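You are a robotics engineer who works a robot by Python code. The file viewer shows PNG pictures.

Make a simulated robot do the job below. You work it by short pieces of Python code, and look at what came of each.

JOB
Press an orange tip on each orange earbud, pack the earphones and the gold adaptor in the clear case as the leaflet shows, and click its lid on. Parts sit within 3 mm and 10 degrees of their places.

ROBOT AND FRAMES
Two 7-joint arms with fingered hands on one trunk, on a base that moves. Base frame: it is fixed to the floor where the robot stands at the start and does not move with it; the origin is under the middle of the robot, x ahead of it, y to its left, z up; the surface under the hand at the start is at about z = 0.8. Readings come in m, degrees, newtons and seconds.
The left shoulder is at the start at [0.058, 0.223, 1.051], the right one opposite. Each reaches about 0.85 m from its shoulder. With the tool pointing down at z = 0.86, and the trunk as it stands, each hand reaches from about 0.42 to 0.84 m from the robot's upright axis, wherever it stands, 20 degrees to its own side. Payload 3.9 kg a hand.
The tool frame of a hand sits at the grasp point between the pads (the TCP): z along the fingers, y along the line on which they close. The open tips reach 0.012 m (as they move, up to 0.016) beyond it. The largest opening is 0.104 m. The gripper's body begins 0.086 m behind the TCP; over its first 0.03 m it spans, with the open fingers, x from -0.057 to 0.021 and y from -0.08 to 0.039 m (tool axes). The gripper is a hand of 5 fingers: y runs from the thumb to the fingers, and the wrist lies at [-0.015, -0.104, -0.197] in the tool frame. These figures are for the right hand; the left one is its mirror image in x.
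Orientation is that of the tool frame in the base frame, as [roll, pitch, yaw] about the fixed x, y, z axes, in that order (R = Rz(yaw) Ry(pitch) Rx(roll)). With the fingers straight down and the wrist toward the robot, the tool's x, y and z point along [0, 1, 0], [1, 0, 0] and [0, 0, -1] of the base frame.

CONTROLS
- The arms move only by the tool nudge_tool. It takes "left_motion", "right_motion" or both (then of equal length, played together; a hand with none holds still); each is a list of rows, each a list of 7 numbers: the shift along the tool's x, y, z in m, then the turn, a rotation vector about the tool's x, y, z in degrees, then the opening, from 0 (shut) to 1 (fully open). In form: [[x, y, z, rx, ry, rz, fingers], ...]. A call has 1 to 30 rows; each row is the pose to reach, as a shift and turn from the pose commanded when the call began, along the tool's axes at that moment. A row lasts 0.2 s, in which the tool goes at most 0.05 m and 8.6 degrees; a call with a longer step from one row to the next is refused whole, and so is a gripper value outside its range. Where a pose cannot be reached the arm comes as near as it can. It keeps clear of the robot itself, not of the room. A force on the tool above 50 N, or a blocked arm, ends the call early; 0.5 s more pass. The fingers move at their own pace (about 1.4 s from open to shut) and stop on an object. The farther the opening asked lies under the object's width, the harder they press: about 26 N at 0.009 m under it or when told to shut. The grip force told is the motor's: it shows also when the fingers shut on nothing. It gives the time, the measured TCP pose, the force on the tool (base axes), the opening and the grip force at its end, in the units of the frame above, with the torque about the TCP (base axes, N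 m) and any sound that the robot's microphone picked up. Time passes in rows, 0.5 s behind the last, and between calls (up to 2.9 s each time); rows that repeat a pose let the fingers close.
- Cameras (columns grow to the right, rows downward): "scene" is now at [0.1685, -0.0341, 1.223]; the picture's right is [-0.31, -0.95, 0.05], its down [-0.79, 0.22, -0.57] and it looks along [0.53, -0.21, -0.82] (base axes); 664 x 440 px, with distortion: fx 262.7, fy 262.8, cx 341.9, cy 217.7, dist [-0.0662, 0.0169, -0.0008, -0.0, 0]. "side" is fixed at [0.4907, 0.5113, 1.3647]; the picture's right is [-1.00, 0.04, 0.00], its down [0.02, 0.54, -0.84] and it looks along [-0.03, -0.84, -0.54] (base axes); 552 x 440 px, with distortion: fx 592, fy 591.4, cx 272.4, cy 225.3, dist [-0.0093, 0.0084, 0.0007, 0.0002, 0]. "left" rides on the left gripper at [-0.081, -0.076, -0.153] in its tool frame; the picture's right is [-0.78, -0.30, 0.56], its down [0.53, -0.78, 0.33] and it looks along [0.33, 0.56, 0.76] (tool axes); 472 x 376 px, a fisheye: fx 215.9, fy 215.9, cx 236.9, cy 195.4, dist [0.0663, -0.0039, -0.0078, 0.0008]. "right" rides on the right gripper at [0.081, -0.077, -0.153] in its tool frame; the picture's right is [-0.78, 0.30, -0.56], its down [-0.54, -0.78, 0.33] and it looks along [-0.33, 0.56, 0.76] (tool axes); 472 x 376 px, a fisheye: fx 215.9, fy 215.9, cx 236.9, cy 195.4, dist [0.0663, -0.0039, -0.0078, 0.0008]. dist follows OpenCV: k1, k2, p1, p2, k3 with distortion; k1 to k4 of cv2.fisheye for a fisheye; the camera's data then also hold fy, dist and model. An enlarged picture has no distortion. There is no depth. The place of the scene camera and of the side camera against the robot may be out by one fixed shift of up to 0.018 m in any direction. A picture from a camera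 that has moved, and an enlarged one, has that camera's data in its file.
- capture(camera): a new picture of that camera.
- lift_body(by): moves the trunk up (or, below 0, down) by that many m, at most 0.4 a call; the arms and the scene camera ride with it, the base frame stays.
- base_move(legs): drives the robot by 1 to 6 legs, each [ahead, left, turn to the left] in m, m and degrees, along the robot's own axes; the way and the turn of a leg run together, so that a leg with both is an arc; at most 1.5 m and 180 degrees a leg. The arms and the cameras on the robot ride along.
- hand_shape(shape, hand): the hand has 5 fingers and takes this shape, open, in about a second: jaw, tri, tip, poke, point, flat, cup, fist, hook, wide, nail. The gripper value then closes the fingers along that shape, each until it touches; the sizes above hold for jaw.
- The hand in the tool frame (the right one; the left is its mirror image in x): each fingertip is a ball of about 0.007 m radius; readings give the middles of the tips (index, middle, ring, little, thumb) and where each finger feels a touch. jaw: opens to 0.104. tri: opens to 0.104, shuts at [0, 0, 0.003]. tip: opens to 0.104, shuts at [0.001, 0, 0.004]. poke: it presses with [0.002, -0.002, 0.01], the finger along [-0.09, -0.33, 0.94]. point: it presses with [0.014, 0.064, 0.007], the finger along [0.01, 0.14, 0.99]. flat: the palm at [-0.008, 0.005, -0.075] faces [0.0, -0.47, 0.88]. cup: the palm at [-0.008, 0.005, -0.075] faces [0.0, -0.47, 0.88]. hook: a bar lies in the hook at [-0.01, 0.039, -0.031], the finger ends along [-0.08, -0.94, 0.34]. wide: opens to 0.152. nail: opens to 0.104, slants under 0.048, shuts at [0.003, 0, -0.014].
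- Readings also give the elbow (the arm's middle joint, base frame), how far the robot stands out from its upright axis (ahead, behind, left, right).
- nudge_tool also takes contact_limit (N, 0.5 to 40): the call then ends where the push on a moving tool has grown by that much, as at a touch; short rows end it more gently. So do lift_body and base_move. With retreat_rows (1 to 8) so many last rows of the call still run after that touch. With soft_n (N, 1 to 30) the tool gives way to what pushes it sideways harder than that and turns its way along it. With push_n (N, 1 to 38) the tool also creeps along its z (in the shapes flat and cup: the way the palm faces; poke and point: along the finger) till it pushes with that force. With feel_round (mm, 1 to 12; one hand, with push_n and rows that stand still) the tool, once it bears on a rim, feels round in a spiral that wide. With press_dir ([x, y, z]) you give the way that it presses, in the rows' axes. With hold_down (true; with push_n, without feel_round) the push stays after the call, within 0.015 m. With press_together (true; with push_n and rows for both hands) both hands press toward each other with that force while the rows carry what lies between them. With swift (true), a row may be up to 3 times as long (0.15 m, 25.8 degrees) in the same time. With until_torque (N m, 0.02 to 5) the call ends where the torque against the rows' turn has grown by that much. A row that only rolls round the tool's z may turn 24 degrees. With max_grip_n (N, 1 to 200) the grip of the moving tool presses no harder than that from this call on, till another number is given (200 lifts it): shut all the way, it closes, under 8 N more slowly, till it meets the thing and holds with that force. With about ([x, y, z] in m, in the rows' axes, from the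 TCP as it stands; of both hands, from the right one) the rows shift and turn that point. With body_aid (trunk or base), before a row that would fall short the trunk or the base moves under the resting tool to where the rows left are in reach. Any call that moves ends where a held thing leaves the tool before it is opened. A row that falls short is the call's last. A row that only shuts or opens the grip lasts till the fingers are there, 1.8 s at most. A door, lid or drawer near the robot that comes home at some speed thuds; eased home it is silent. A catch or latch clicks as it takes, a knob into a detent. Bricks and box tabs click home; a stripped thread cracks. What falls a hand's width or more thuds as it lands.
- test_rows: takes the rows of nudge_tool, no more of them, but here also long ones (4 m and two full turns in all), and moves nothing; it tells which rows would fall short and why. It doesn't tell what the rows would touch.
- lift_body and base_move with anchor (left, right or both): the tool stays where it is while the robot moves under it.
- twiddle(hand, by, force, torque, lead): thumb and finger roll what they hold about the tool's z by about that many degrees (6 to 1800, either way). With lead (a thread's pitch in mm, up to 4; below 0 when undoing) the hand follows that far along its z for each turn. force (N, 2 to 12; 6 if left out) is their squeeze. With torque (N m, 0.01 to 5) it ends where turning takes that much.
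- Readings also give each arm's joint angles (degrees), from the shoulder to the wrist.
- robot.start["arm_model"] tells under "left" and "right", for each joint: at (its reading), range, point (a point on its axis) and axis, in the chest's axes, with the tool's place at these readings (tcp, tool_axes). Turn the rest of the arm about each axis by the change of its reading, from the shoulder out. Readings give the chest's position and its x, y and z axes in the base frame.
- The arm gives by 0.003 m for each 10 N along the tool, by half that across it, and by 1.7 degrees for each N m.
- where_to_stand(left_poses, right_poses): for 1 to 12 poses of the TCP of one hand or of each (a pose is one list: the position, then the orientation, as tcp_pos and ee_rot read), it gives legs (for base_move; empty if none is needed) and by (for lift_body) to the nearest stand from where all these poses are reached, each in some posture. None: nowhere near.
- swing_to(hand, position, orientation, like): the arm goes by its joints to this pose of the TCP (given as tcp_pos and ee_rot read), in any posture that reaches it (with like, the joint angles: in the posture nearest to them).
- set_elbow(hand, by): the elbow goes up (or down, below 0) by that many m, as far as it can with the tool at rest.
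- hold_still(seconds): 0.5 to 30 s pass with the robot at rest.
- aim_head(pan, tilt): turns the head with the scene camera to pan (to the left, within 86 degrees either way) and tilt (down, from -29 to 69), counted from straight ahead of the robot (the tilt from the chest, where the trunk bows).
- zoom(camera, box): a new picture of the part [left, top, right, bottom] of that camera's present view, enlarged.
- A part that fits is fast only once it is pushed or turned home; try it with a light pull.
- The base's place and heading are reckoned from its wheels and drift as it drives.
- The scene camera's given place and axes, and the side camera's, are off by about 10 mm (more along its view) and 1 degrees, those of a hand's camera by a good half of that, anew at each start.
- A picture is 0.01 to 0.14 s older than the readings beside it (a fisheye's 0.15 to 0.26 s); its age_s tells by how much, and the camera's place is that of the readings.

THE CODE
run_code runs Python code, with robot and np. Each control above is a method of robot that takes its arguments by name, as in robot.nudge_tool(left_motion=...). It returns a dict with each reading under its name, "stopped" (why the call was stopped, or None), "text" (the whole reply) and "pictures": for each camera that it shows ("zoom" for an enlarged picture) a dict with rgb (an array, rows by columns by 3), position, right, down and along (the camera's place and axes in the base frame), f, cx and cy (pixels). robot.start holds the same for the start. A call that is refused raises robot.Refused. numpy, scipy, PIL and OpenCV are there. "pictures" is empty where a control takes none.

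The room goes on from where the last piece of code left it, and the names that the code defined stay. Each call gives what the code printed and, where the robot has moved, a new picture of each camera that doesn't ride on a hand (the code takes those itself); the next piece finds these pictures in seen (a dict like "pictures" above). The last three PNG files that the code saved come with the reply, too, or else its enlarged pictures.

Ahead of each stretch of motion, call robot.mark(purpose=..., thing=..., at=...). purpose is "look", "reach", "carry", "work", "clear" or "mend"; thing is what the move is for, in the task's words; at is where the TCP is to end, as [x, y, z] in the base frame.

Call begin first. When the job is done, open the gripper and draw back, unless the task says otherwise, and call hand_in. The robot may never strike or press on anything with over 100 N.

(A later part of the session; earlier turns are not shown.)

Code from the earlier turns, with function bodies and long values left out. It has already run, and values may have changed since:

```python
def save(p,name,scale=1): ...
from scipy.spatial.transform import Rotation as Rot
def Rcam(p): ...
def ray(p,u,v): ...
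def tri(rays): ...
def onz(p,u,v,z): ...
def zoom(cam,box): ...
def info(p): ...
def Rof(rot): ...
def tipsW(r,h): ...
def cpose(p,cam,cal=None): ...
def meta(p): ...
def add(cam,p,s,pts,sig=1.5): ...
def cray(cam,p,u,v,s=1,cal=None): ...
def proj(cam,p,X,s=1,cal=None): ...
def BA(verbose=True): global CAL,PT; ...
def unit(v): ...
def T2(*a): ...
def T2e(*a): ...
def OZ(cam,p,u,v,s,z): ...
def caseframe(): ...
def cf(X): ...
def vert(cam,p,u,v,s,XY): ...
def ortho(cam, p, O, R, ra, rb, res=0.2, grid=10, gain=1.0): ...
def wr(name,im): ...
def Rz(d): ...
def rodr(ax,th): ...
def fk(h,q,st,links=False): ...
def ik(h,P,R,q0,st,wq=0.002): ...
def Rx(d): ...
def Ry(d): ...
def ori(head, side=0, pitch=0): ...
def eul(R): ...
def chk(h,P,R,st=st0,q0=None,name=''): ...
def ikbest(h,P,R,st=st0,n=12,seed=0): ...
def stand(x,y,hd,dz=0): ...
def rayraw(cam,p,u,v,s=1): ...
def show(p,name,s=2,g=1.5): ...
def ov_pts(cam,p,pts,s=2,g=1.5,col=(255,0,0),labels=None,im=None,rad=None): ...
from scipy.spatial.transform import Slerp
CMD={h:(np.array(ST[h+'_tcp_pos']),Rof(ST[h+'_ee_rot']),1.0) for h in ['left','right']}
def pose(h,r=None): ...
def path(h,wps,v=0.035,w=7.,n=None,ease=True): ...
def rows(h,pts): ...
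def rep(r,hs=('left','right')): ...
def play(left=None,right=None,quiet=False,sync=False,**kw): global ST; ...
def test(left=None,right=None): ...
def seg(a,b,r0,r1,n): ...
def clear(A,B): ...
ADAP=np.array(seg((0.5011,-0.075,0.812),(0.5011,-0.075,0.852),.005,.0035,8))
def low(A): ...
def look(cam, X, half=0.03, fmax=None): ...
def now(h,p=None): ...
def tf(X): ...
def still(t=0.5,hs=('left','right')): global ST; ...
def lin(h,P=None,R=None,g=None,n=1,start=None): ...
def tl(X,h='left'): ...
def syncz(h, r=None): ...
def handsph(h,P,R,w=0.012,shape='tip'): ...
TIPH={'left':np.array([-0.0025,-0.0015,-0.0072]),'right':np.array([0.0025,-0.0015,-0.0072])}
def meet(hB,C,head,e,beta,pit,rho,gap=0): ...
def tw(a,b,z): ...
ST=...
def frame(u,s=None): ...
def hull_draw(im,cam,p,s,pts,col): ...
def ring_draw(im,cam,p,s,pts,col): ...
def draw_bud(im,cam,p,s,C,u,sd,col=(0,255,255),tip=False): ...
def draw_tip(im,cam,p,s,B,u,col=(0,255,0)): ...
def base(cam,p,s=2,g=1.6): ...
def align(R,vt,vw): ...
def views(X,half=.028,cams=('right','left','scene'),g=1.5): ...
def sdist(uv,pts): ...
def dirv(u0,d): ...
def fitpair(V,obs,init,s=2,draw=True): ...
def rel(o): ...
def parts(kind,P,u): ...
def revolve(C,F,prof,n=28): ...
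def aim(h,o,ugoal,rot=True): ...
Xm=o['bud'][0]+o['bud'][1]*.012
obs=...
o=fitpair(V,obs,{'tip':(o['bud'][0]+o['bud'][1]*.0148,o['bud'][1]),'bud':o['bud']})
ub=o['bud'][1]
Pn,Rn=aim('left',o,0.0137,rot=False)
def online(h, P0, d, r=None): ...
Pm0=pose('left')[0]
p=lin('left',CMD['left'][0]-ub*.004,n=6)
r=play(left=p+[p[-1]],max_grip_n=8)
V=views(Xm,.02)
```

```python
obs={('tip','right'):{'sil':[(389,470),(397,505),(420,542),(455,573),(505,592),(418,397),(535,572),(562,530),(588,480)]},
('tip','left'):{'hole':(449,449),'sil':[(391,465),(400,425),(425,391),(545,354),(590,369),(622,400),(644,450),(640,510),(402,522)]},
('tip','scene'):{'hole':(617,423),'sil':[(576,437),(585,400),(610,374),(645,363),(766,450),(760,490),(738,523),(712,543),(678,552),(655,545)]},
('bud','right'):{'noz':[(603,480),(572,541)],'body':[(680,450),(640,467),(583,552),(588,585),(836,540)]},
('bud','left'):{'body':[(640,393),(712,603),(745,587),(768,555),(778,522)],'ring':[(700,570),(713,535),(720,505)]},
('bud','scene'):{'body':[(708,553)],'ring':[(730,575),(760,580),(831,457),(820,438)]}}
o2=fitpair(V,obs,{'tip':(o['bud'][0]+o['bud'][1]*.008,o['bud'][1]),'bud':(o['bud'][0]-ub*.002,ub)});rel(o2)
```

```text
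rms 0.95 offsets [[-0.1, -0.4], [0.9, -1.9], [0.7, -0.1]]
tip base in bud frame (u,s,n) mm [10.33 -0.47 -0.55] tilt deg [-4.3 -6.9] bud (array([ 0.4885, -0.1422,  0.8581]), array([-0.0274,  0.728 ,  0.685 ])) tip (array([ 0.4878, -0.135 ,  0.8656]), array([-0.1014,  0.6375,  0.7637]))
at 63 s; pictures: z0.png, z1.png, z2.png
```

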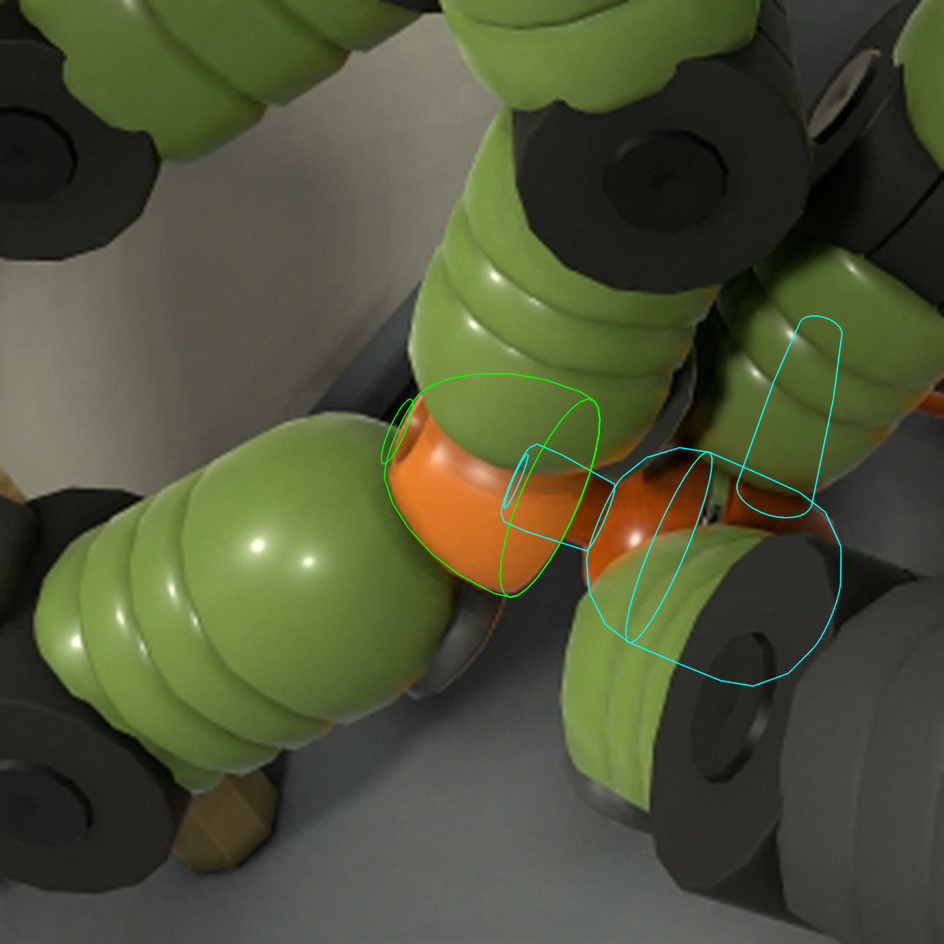

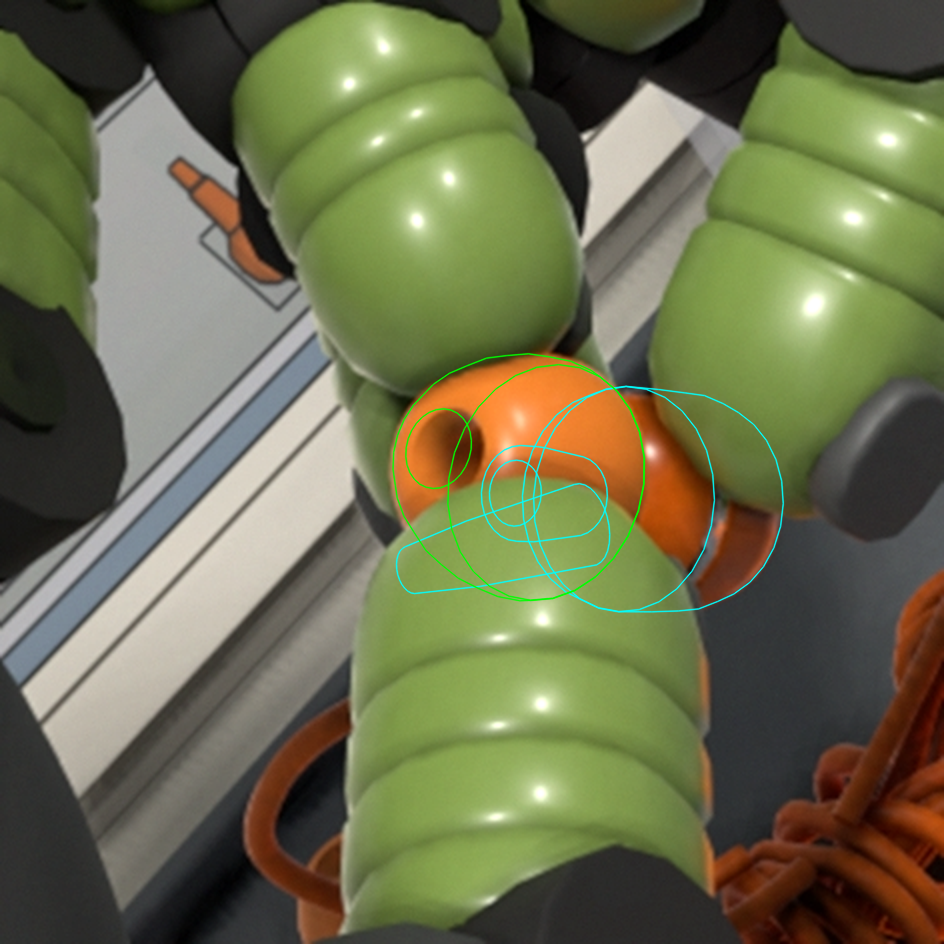

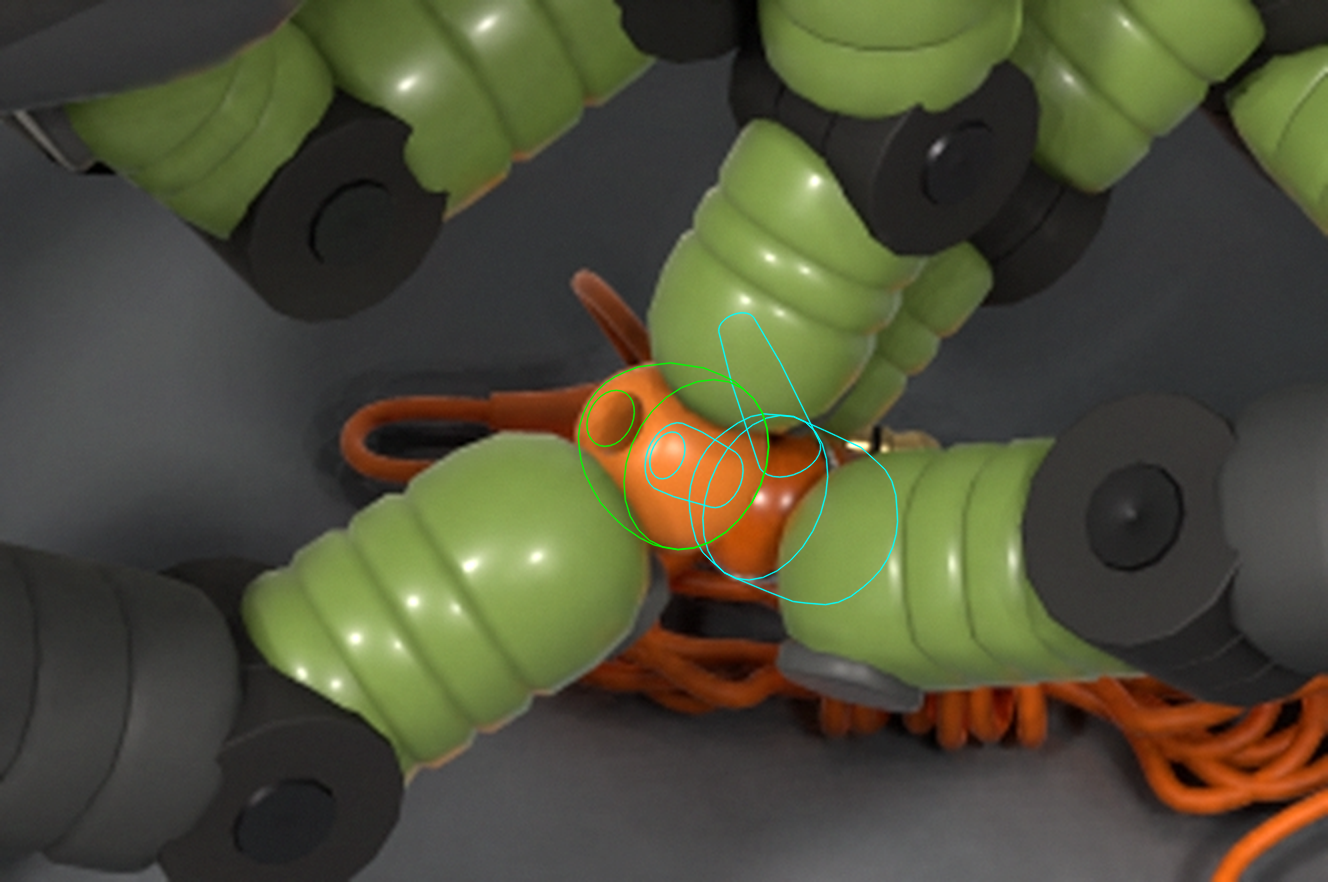

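```python
F=frame(ub,[1,0,0]);c=CMD['left']
dR=align(np.eye(3),unit([-0.10,.6375,.7637]),unit([-0.045,.6375,.7637]))
Bc=c[0]+c[1]@TIPH['left'];Pn=Bc+dR@(c[0]-Bc)-F[:,2]*.0025+F[:,1]*.0005
p=lin('left',Pn,dR@c[1],n=3);p+=lin('left',Pn-ub*.003,n=4,start=p[-1])
r=play(left=p+[p[-1]],right=lin('right'),max_grip_n=10)
print('F',np.array(r['left_wrist_force'])@F,np.array(r['right_wrist_force'])@F)
V=views(Xm,.02)
```

```text
left [ 0.4879 -0.1444  0.861 ] [142.4  10.   11.3] dev mm [-1.6  2.  -0.5] deg 0.6 F [-1.1, 4.9, 1.0] w 0.005 g 10.1
    q [ 55  12 -46  94  81 -50 -24] idx [-0.0042, 0.0075, -0.0143] th [-0.0039, -0.0141, -0.0146]
right [ 0.4857 -0.1503  0.8655] [168.1 -59.9  96.1] dev mm [ 0.6 -3.4 -1.1] deg 0.5 F [1.1, -5.0, -1.6] w 0.0 g 5.3
    q [ 86  75 -96 124  20  -9 124] idx [0.0035, 0.0052, 0.0042] th [0.0003, -0.005, 0.0013]
  > left_touch: [[-0.002, 0.0034, -0.0094], -, -, -, [-0.003, -0.0092, -0.01]]
  > right_touch: [[0.0114, 0.0095, -0.012], -, -, -, -]
  > left joints allow a turn about the tool's z of: [150.0, -120.0]
  > right joints allow a turn about the tool's z of: [170.0, -360.0]
F [ 3.793  -0.9998  3.2915] [-4.3306  0.9856 -3.0074]
at 65 s; pictures: scene, side, z0.png, z1.png, z2.png
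```

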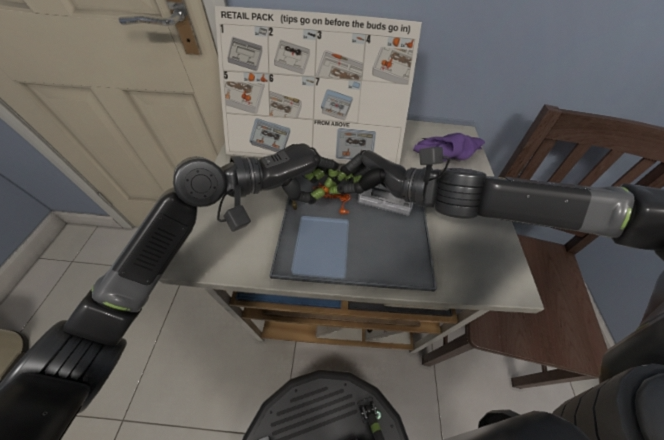

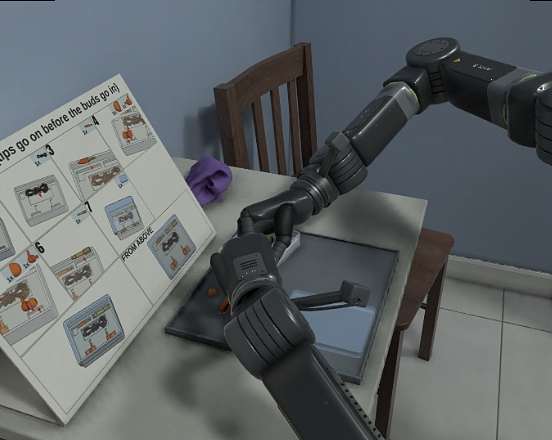

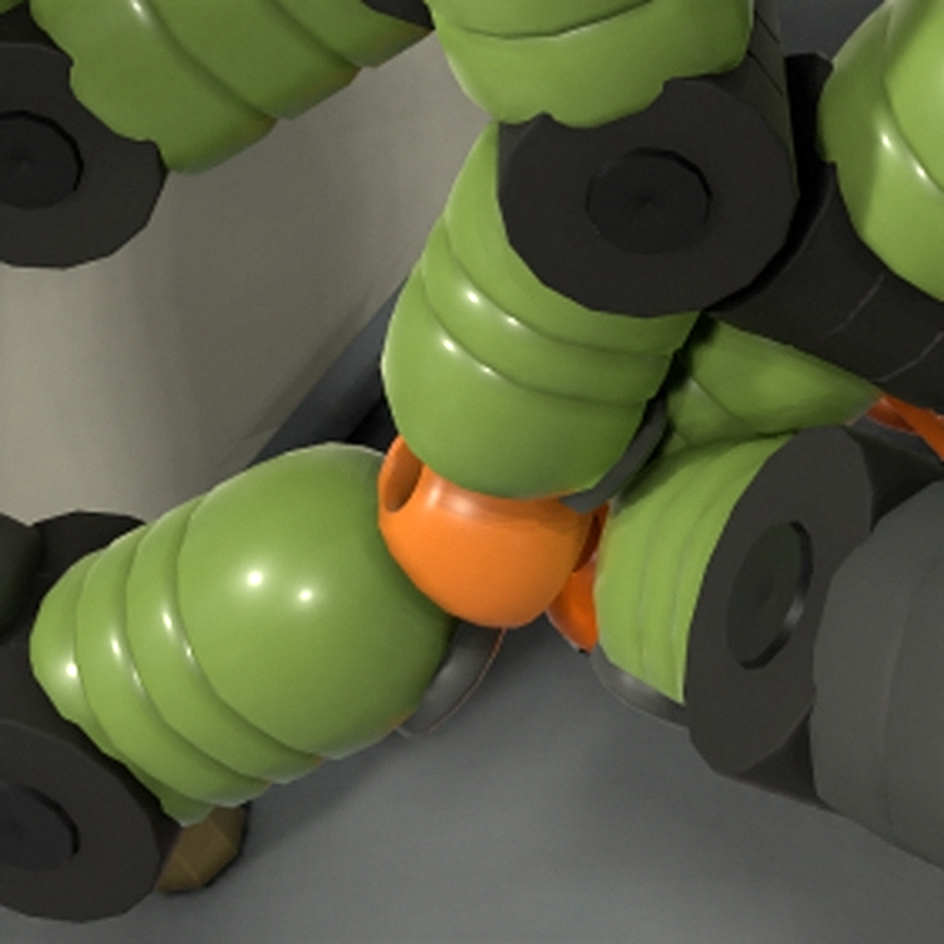

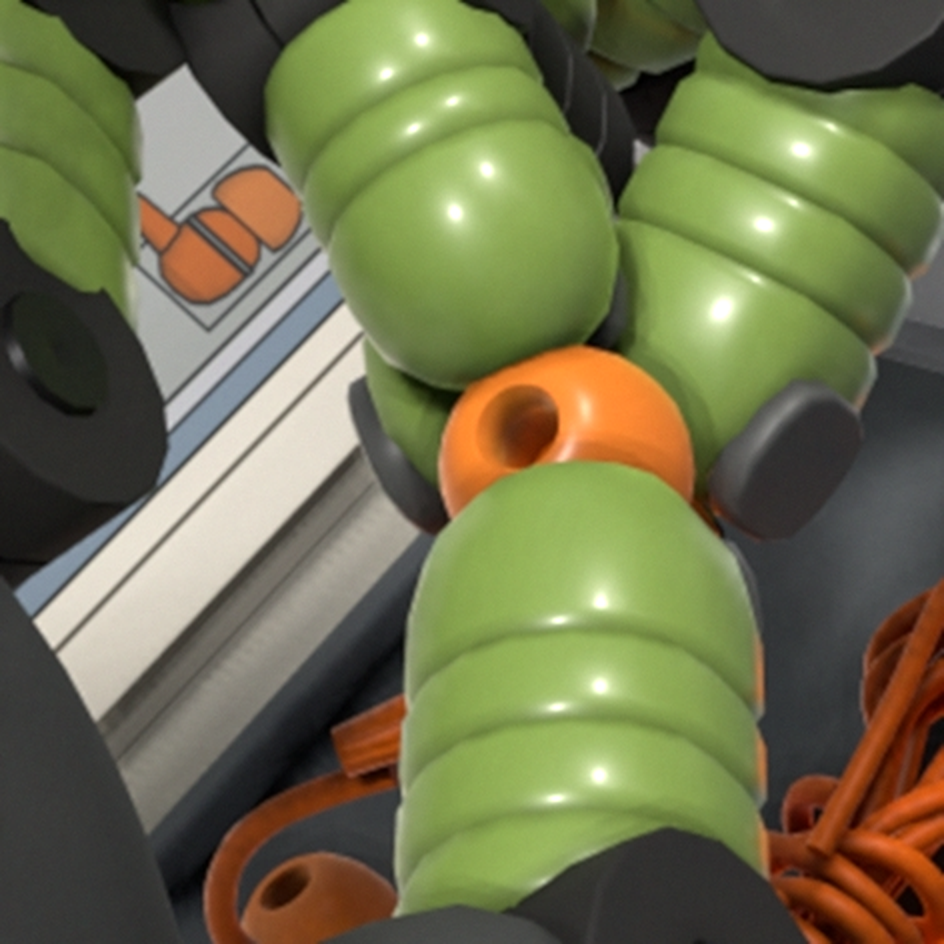

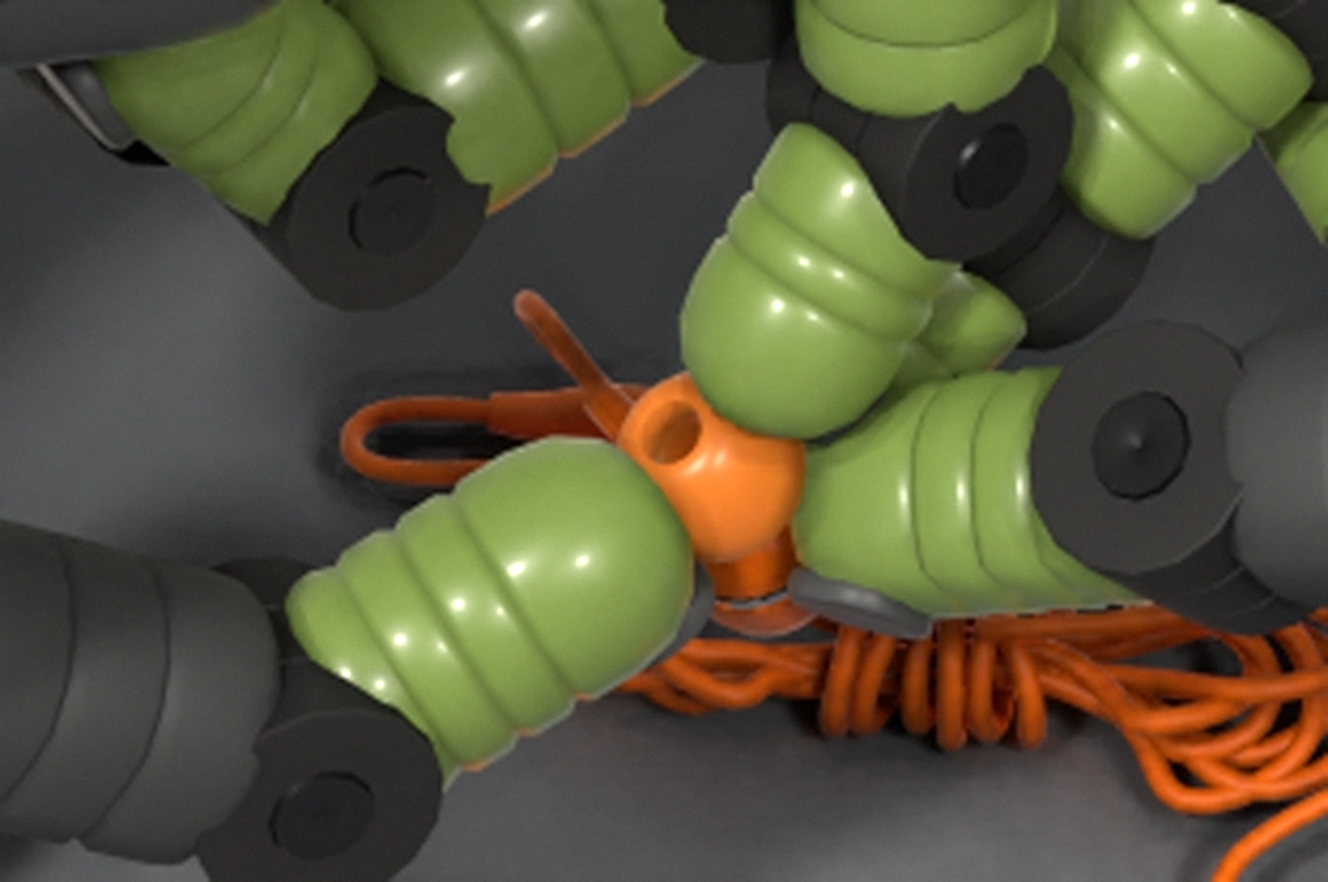

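```python
robot.mark(purpose='mend',thing='orange earbud (left one)',at=[float(x) for x in CMD['right'][0]-ub*.012])
c=CMD['right'];p=lin('right',c[0]-ub*.006-c[1][:,2]*.004,n=2);p+=lin('right',c[0]-ub*.012-c[1][:,2]*.016,n=3,start=p[-1])
r=play(right=p+[p[-1]]*2);rep(r,['left'])
Xm=Xm-ub*.004
V=views(Xm,.022)
```

```text
right [ 0.4848 -0.1573  0.8632] [167.7 -60.   96.9] dev mm [0. 0. 0.] deg 0.0 F [0.3, -1.2, 0.0] w 0.0 g 10.0
    q [ 86  76 -97 123  20  -7 123] idx [0.0035, -0.0008, 0.0034] th [-0.0058, -0.001, 0.0008]
  > left_touch: [[-0.0033, 0.0026, -0.0097], -, -, -, [-0.004, -0.008, -0.0093]]
  > right joints allow a turn about the tool's z of: [170.0, -360.0]
  > stopped in row 4 (right hand): the held thing left the tool; the commanded pose is now the measured one
STOPPED stopped in row 4 (right hand): the held thing left the tool; the commanded pose is now the measured one
left [ 0.4865 -0.1445  0.8595] [142.6  10.2  11.2] dev mm [-3.   1.9 -2. ] deg 0.5 F [0.3, 0.3, 0.0] w 0.0038 g 9.7
    q [ 56  12 -46  94  80 -50 -24] idx [-0.0043, 0.0071, -0.0126] th [-0.0034, -0.0137, -0.0143]
  > left_touch: [[-0.0033, 0.0026, -0.0097], -, -, -, [-0.004, -0.008, -0.0093]]
  > right joints allow a turn about the tool's z of: [170.0, -360.0]
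  > stopped in row 4 (right hand): the held thing left the tool; the commanded pose is now the measured one
STOPPED stopped in row 4 (right hand): the held thing left the tool; the commanded pose is now the measured one
at 66 s; pictures: scene, side, z0.png, z1.png, z2.png
```

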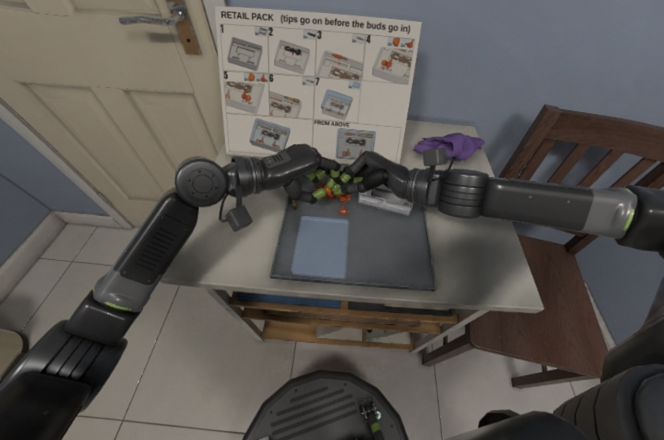

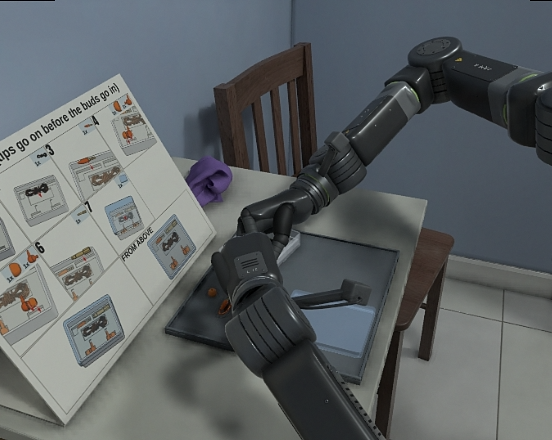

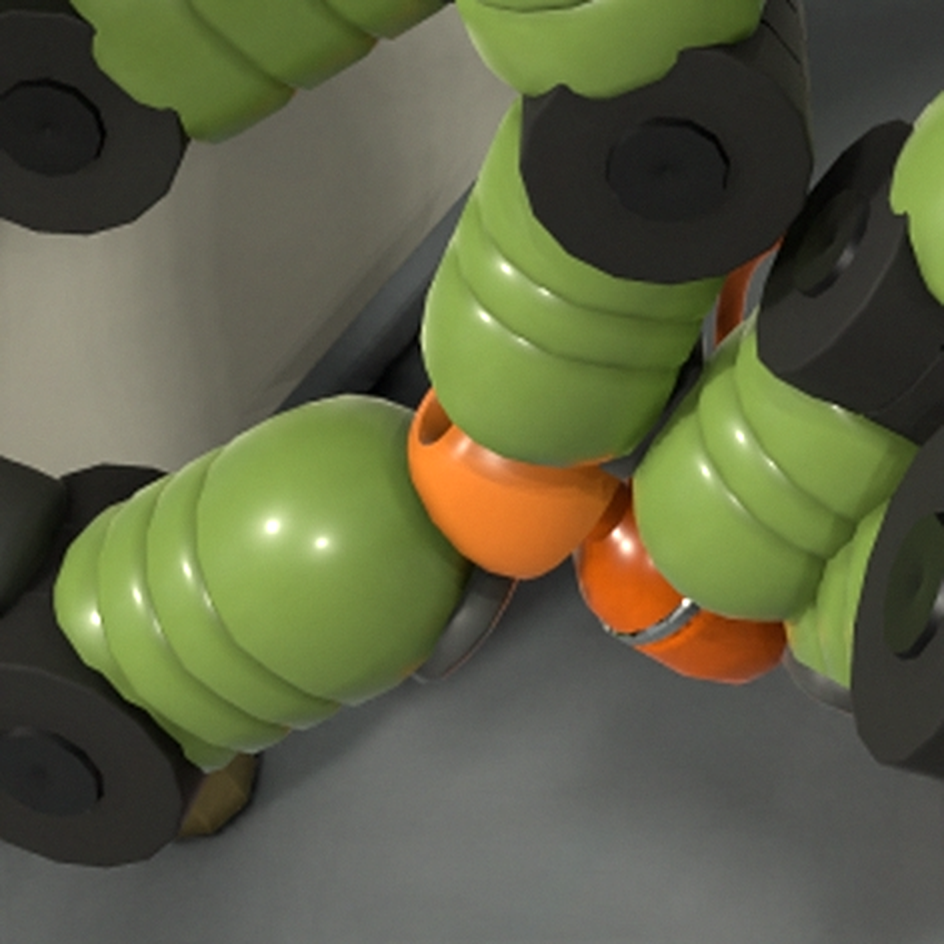

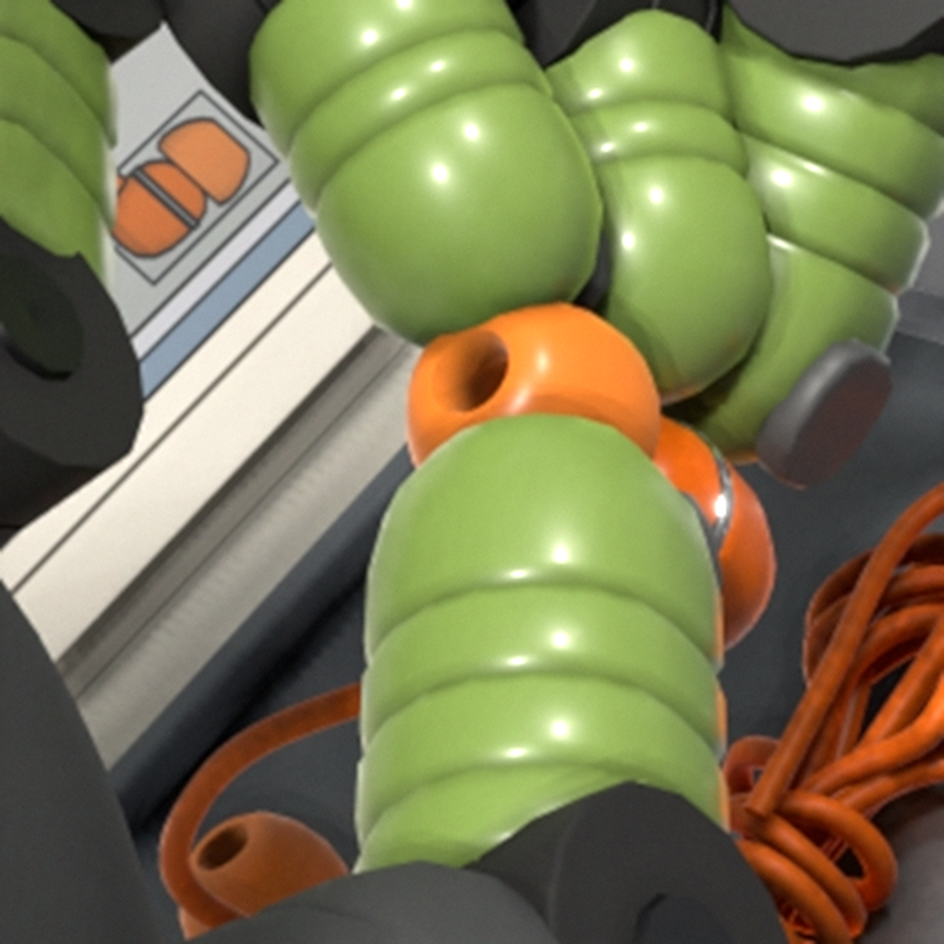

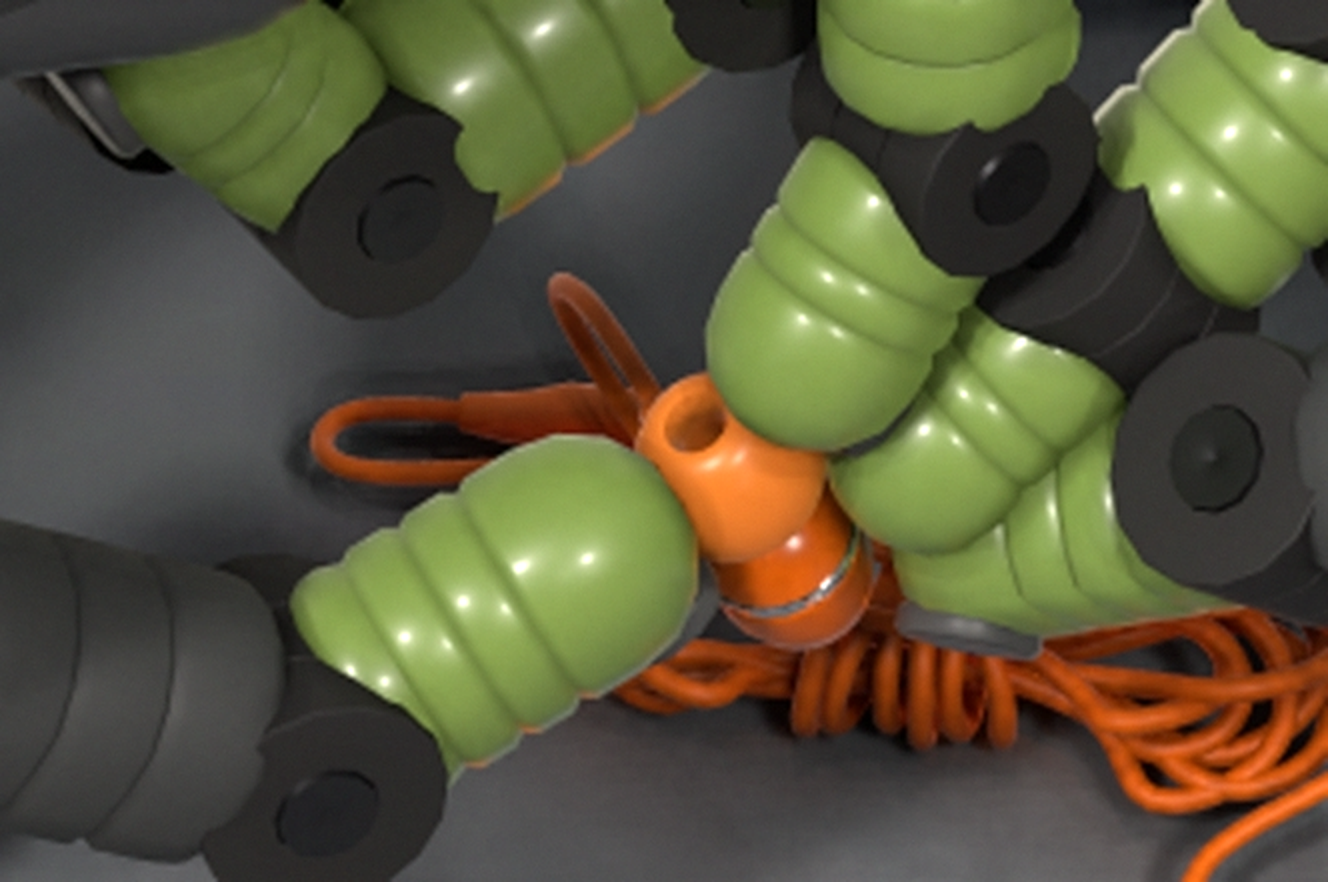

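```python
obs={('tip','right'):{'sil':[(409,450),(418,490),(445,532),(480,563),(520,578),(555,567),(590,533),(615,495),(415,415),(432,388)]},
('tip','left'):{'hole':(471,372),'sil':[(407,410),(414,372),(440,338),(560,303),(605,320),(640,355),(660,410),(654,455),(414,462)]},
('tip','scene'):{'hole':(694,418),'sil':[(636,445),(645,408),(672,383),(705,374),(826,465),(818,505),(795,537),(765,556),(735,563),(708,555)]},
('bud','right'):{'body':[(577,570),(585,600),(660,660),(700,677),(740,683),(772,668),(785,640)],'ring':[(615,633),(645,638),(672,624),(690,605)]},
('bud','left'):{'body':[(680,421),(750,490),(770,530),(776,570),(765,610),(738,643)],'ring':[(717,455),(726,490),(722,525)]},
('bud','scene'):{'body':[(735,622),(765,642),(805,648),(845,635),(868,602),(873,570)],'ring':[(735,605),(775,611),(815,596),(845,565),(857,535)]}}
ui=unit([-.15,.4,.9]);Bi=np.array([0.487,-0.139,0.862])
o3=fitpair(V,obs,{'tip':(Bi,ui),'bud':(Bi-ui*.009,ui)});rel(o3)
print(CMD['left'][1].T@o3['tip'][1])
```

```text
rms 1.16 offsets [[0.8, -1.4], [0.7, -0.0], [1.0, 0.4]]
tip base in bud frame (u,s,n) mm [10.5  -0.28  0.04] tilt deg [1.5 4.6] bud (array([ 0.4874, -0.1432,  0.8558]), array([-0.1266,  0.3567,  0.9256])) tip (array([ 0.4858, -0.1394,  0.8655]), array([-0.0996,  0.4323,  0.8962]))
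[-0.1652  0.177  -0.9702]
at 66 s; pictures: z0.png, z1.png, z2.png
```

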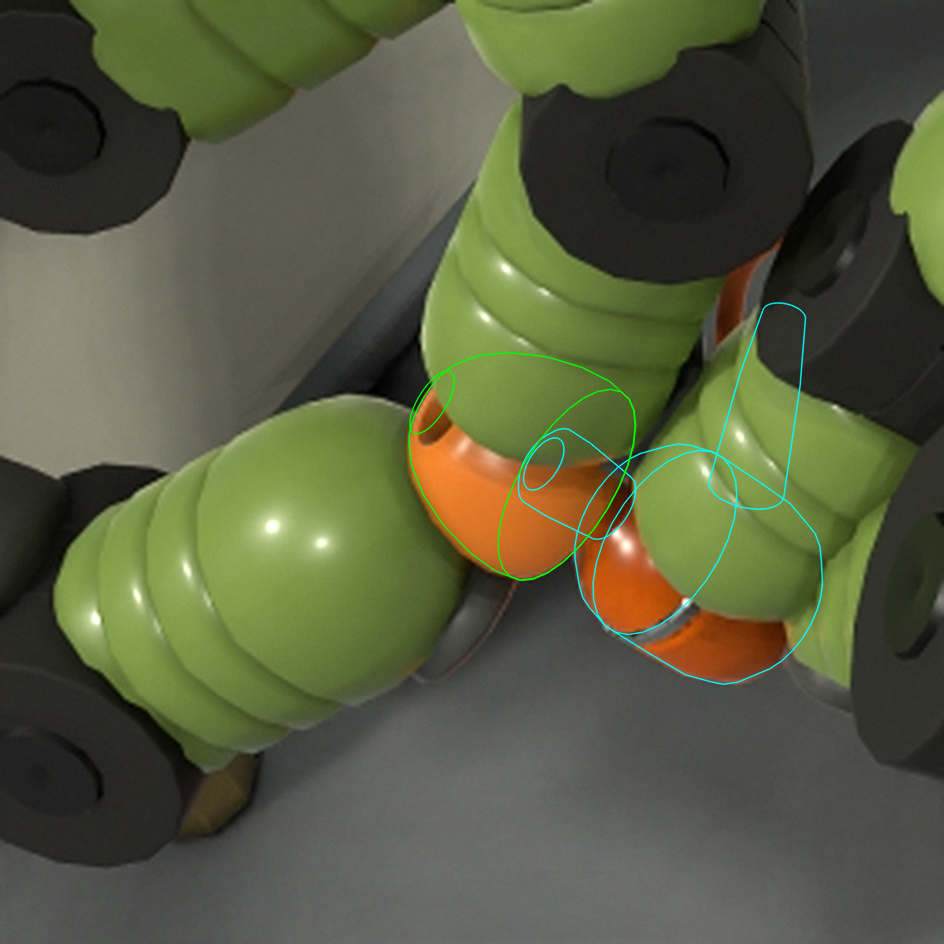

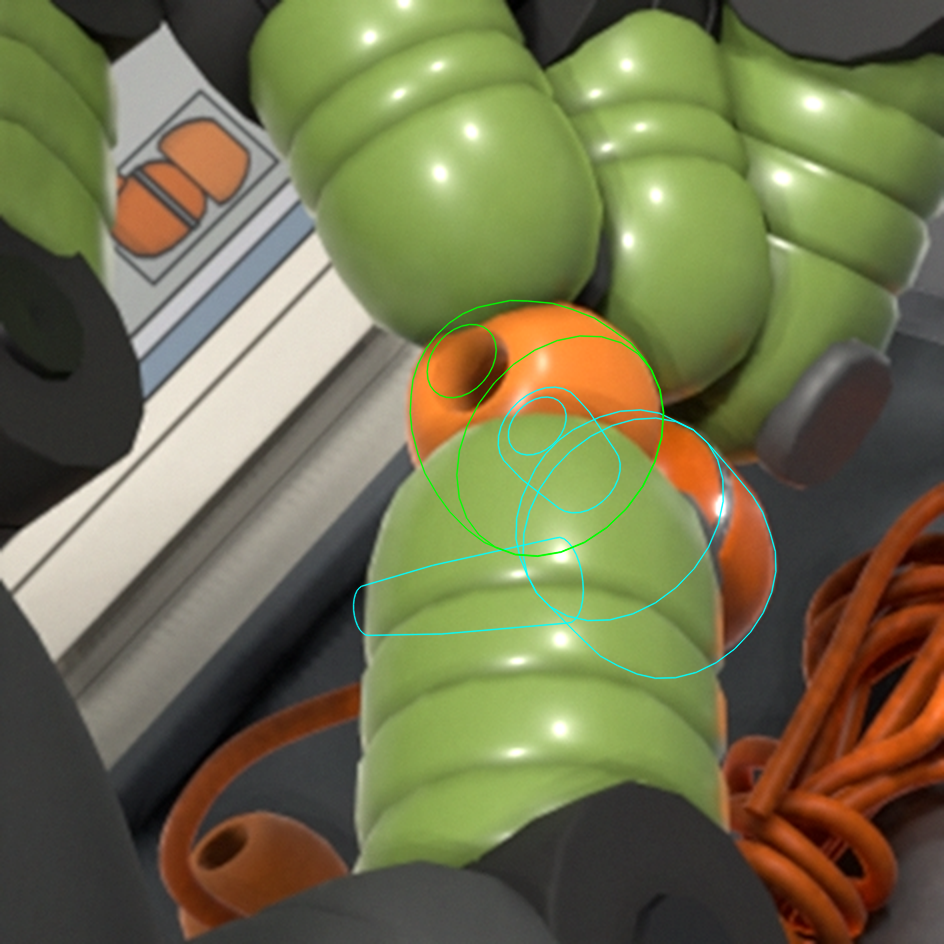

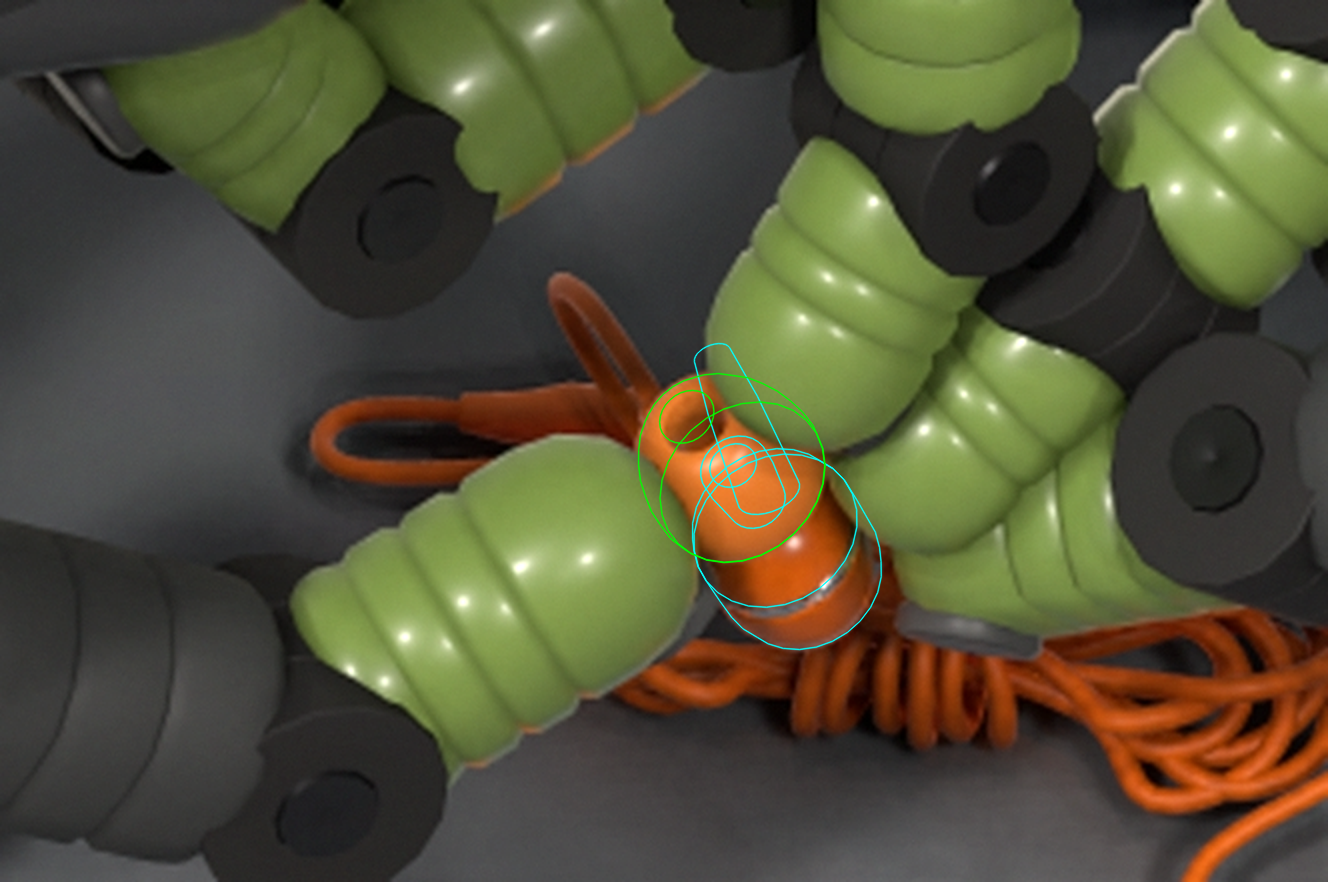

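```python
cA=CMD['left'];uT=cA[1].T@unit(o3['tip'][1]+o3['bud'][1]);print('stack axis in tool',uT)
baseT=np.array([-0.0035,-0.002,-0.0068])
LID=np.array([np.r_[tw(a,b,0.8155),.003] for a in np.linspace(-142,-27,24) for b in np.linspace(-35,56,19)])
def standpose(a,b,head,depth=0.0173,tilt=0,h='left',uT_=None,baseT_=None):
    uT_=uT if uT_ is None else uT_;baseT_=baseT if baseT_ is None else baseT_
    R=ori(head);uw=unit(np.array([0,0,1.])+R[:,1]*np.tan(np.radians(tilt)));R=align(R,uT_,uw)
    return tw(a,b,0.8084)+uw*depth-R@baseT_,R
for a,b,hd in [(0,16,-95),(0,12,-100),(2,20,-80),(0,14,-90),(3,22,-70),(4,18,-85)]:
    P,R=standpose(a,b,hd,.0135);A=handsph('left',P,R,.005,'nail');A2=handsph('left',P,R,.022,'nail')
    print((a,b,hd),'adap',clear(A,ADAP)[0],clear(A2,ADAP)[0],'lid',clear(A,LID)[0],clear(A2,LID)[0],'low',low(A));chk('left',P,R,st=ST)
```

```text
stack axis in tool [-0.1883  0.2112 -0.9591]
(0, 16, -95) adap 2.2 -4.9 lid 13.9 10.5 low 11.5
          left   [ 75   6 -63  72  97 -70 -38] err 0.0mm 0.0deg margin 29 elbow [0.36 0.24 0.92]
(0, 12, -100) adap 6.0 -2.2 lid 16.3 13.7 low 11.5
          left   [ 77   4 -64  67 101 -73 -44] err 0.0mm 0.0deg margin 27 elbow [0.36 0.23 0.93]
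(2, 20, -80) adap 2.9 1.2 lid 8.7 4.0 low 11.5
          left   [ 72  11 -61  83  84 -63 -18] err 0.0mm 0.0deg margin 34 elbow [0.35 0.27 0.9 ]
(0, 14, -90) adap 4.7 -1.2 lid 11.4 7.8 low 11.5
          left   [ 74   8 -62  76  93 -67 -31] err 0.0mm 0.0deg margin 31 elbow [0.36 0.25 0.91]
(3, 22, -70) adap 7.0 8.0 lid 5.8 0.9 low 11.5
          left   [ 69  13 -61  90  73 -61  -4] err 0.0mm 0.0deg margin 36 elbow [0.34 0.28 0.89]
(4, 18, -85) adap 1.7 -3.0 lid 12.5 8.1 low 11.5
          left   [ 73   9 -62  79  89 -65 -25] err 0.0mm 0.0deg margin 32 elbow [0.35 0.26 0.91]
at 66 s; pictures: none, as the robot has not moved
```

```python
Pp,Rp=standpose(1,15,-72,.0173+.005)
A=handsph('left',*standpose(1,15,-72,.0135),.005,'nail');print(clear(A,ADAP),clear(A,LID))
c=CMD['right'];CMD['right']=(c[0],c[1],0.0)
Rr=ori(10,30);Pr=np.array([0.50,-0.27,0.94])
pr=path('right',[(c[0]-c[1][:,2]*.025+[0,0,.004],None,None),(Pr,Rr,None)],v=.02,w=6)
c=CMD['left'];pl=lin('left',n=3)+path('left',[(0.5*(c[0]+Pp)+[0,0,.006],Slerp([0,1],Rot.from_matrix([c[1],Rp]))(.65).as_matrix(),None),(Pp,Rp,None)],v=.008,w=4)
pr+=[pr[-1]]*(len(pl)-len(pr))
print(len(pl),[(clear(handsph('left',a[0],a[1],.005,'nail'),handsph('right',b[0],b[1],.0))[0].item(),clear(handsph('left',a[0],a[1],.005,'nail'),ADAP)[0].item()) for a,b in zip(pl,pr)])
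test(left=pl,right=pr)
```

```text
(np.float64(11.9), 24, 7) (np.float64(5.2), 18, 452)
12 [(7.9, 22.0), (16.5, 22.0), (28.5, 22.0), (39.8, 22.8), (51.6, 23.2), (65.9, 23.3), (81.2, 23.0), (96.7, 22.6), (98.6, 21.0), (101.4, 19.2), (104.0, 17.6), (106.2, 15.7)]
every row is in reach
left fingertips at the last pose, as now bent (base frame): [[0.48, -0.139, 0.838], [0.493, -0.113, 0.876], [0.509, -0.105, 0.879], [0.521, -0.099, 0.881], [0.475, -0.118, 0.835]]
right fingertips at the last pose, as now bent (base frame): [[0.499, -0.264, 0.94], [0.502, -0.299, 0.978], [0.502, -0.318, 0.977], [0.503, -0.331, 0.976], [0.498, -0.273, 0.935]]
at 68 s; pictures: scene, side
```

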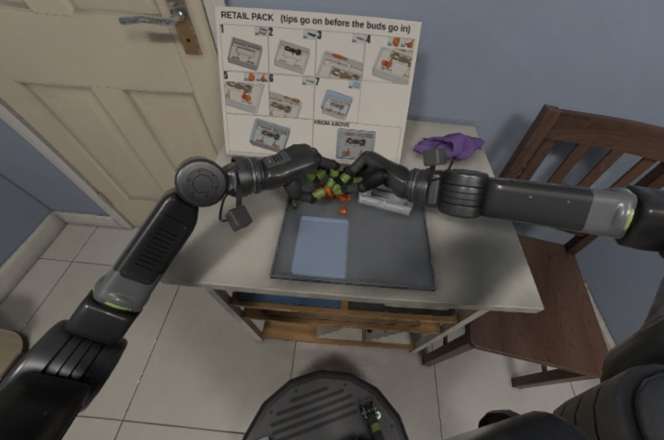

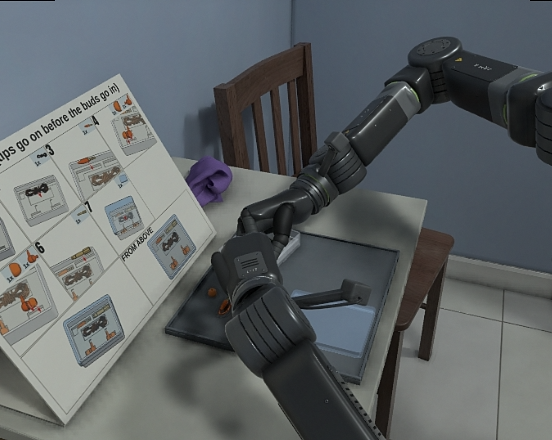

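```python
pr=[(P,R,0.0 if i<3 else 0.5) for i,(P,R,g) in enumerate(pr)]
robot.mark(purpose='work',thing='orange tip onto the left earbud (press home on the tray)',at=[float(x) for x in Pp-[0,0,.008]])
r=play(left=pl+[pl[-1]]*2,right=pr)
Xm=tw(1,15,0.826)
V=views(Xm,.025)
```

```text
left [ 0.4796 -0.1338  0.823 ] [166.9  11.5  16.2] dev mm [-2.6  0.2 -0.9] deg 1.0 F [-0.4, 0.1, 0.5] w 0.0043 g 4.6
    q [ 66  10 -55  90  72 -65  -7] idx [-0.0033, 0.0083, -0.0131] th [-0.0034, -0.0137, -0.0143]
right [ 0.5005 -0.269   0.9405] [-179.9  -29.8   99.7] dev mm [0.5 1.  0.5] deg 0.3 F [-0.5, 0.7, -0.1] w 0.0505 g 0.0
    q [ 79  75 -55 109  98 -60  32] idx [-0.0007, 0.0325, 0.0036] th [0.0001, -0.0341, 0.0029]
  > left_mean force: [0.0, -0.35, -0.16]
  > left_touch: [[-0.0031, 0.0032, -0.0107], -, -, -, [-0.0028, -0.0075, -0.0095]]
  > right_mean force: [0.29, -0.15, 0.13]
  > left joints allow a turn about the tool's z of: [100.0, -170.0]
  > right joints allow a turn about the tool's z of: [180.0, -120.0]
at 73 s; pictures: scene, side, z0.png, z1.png, z2.png
```

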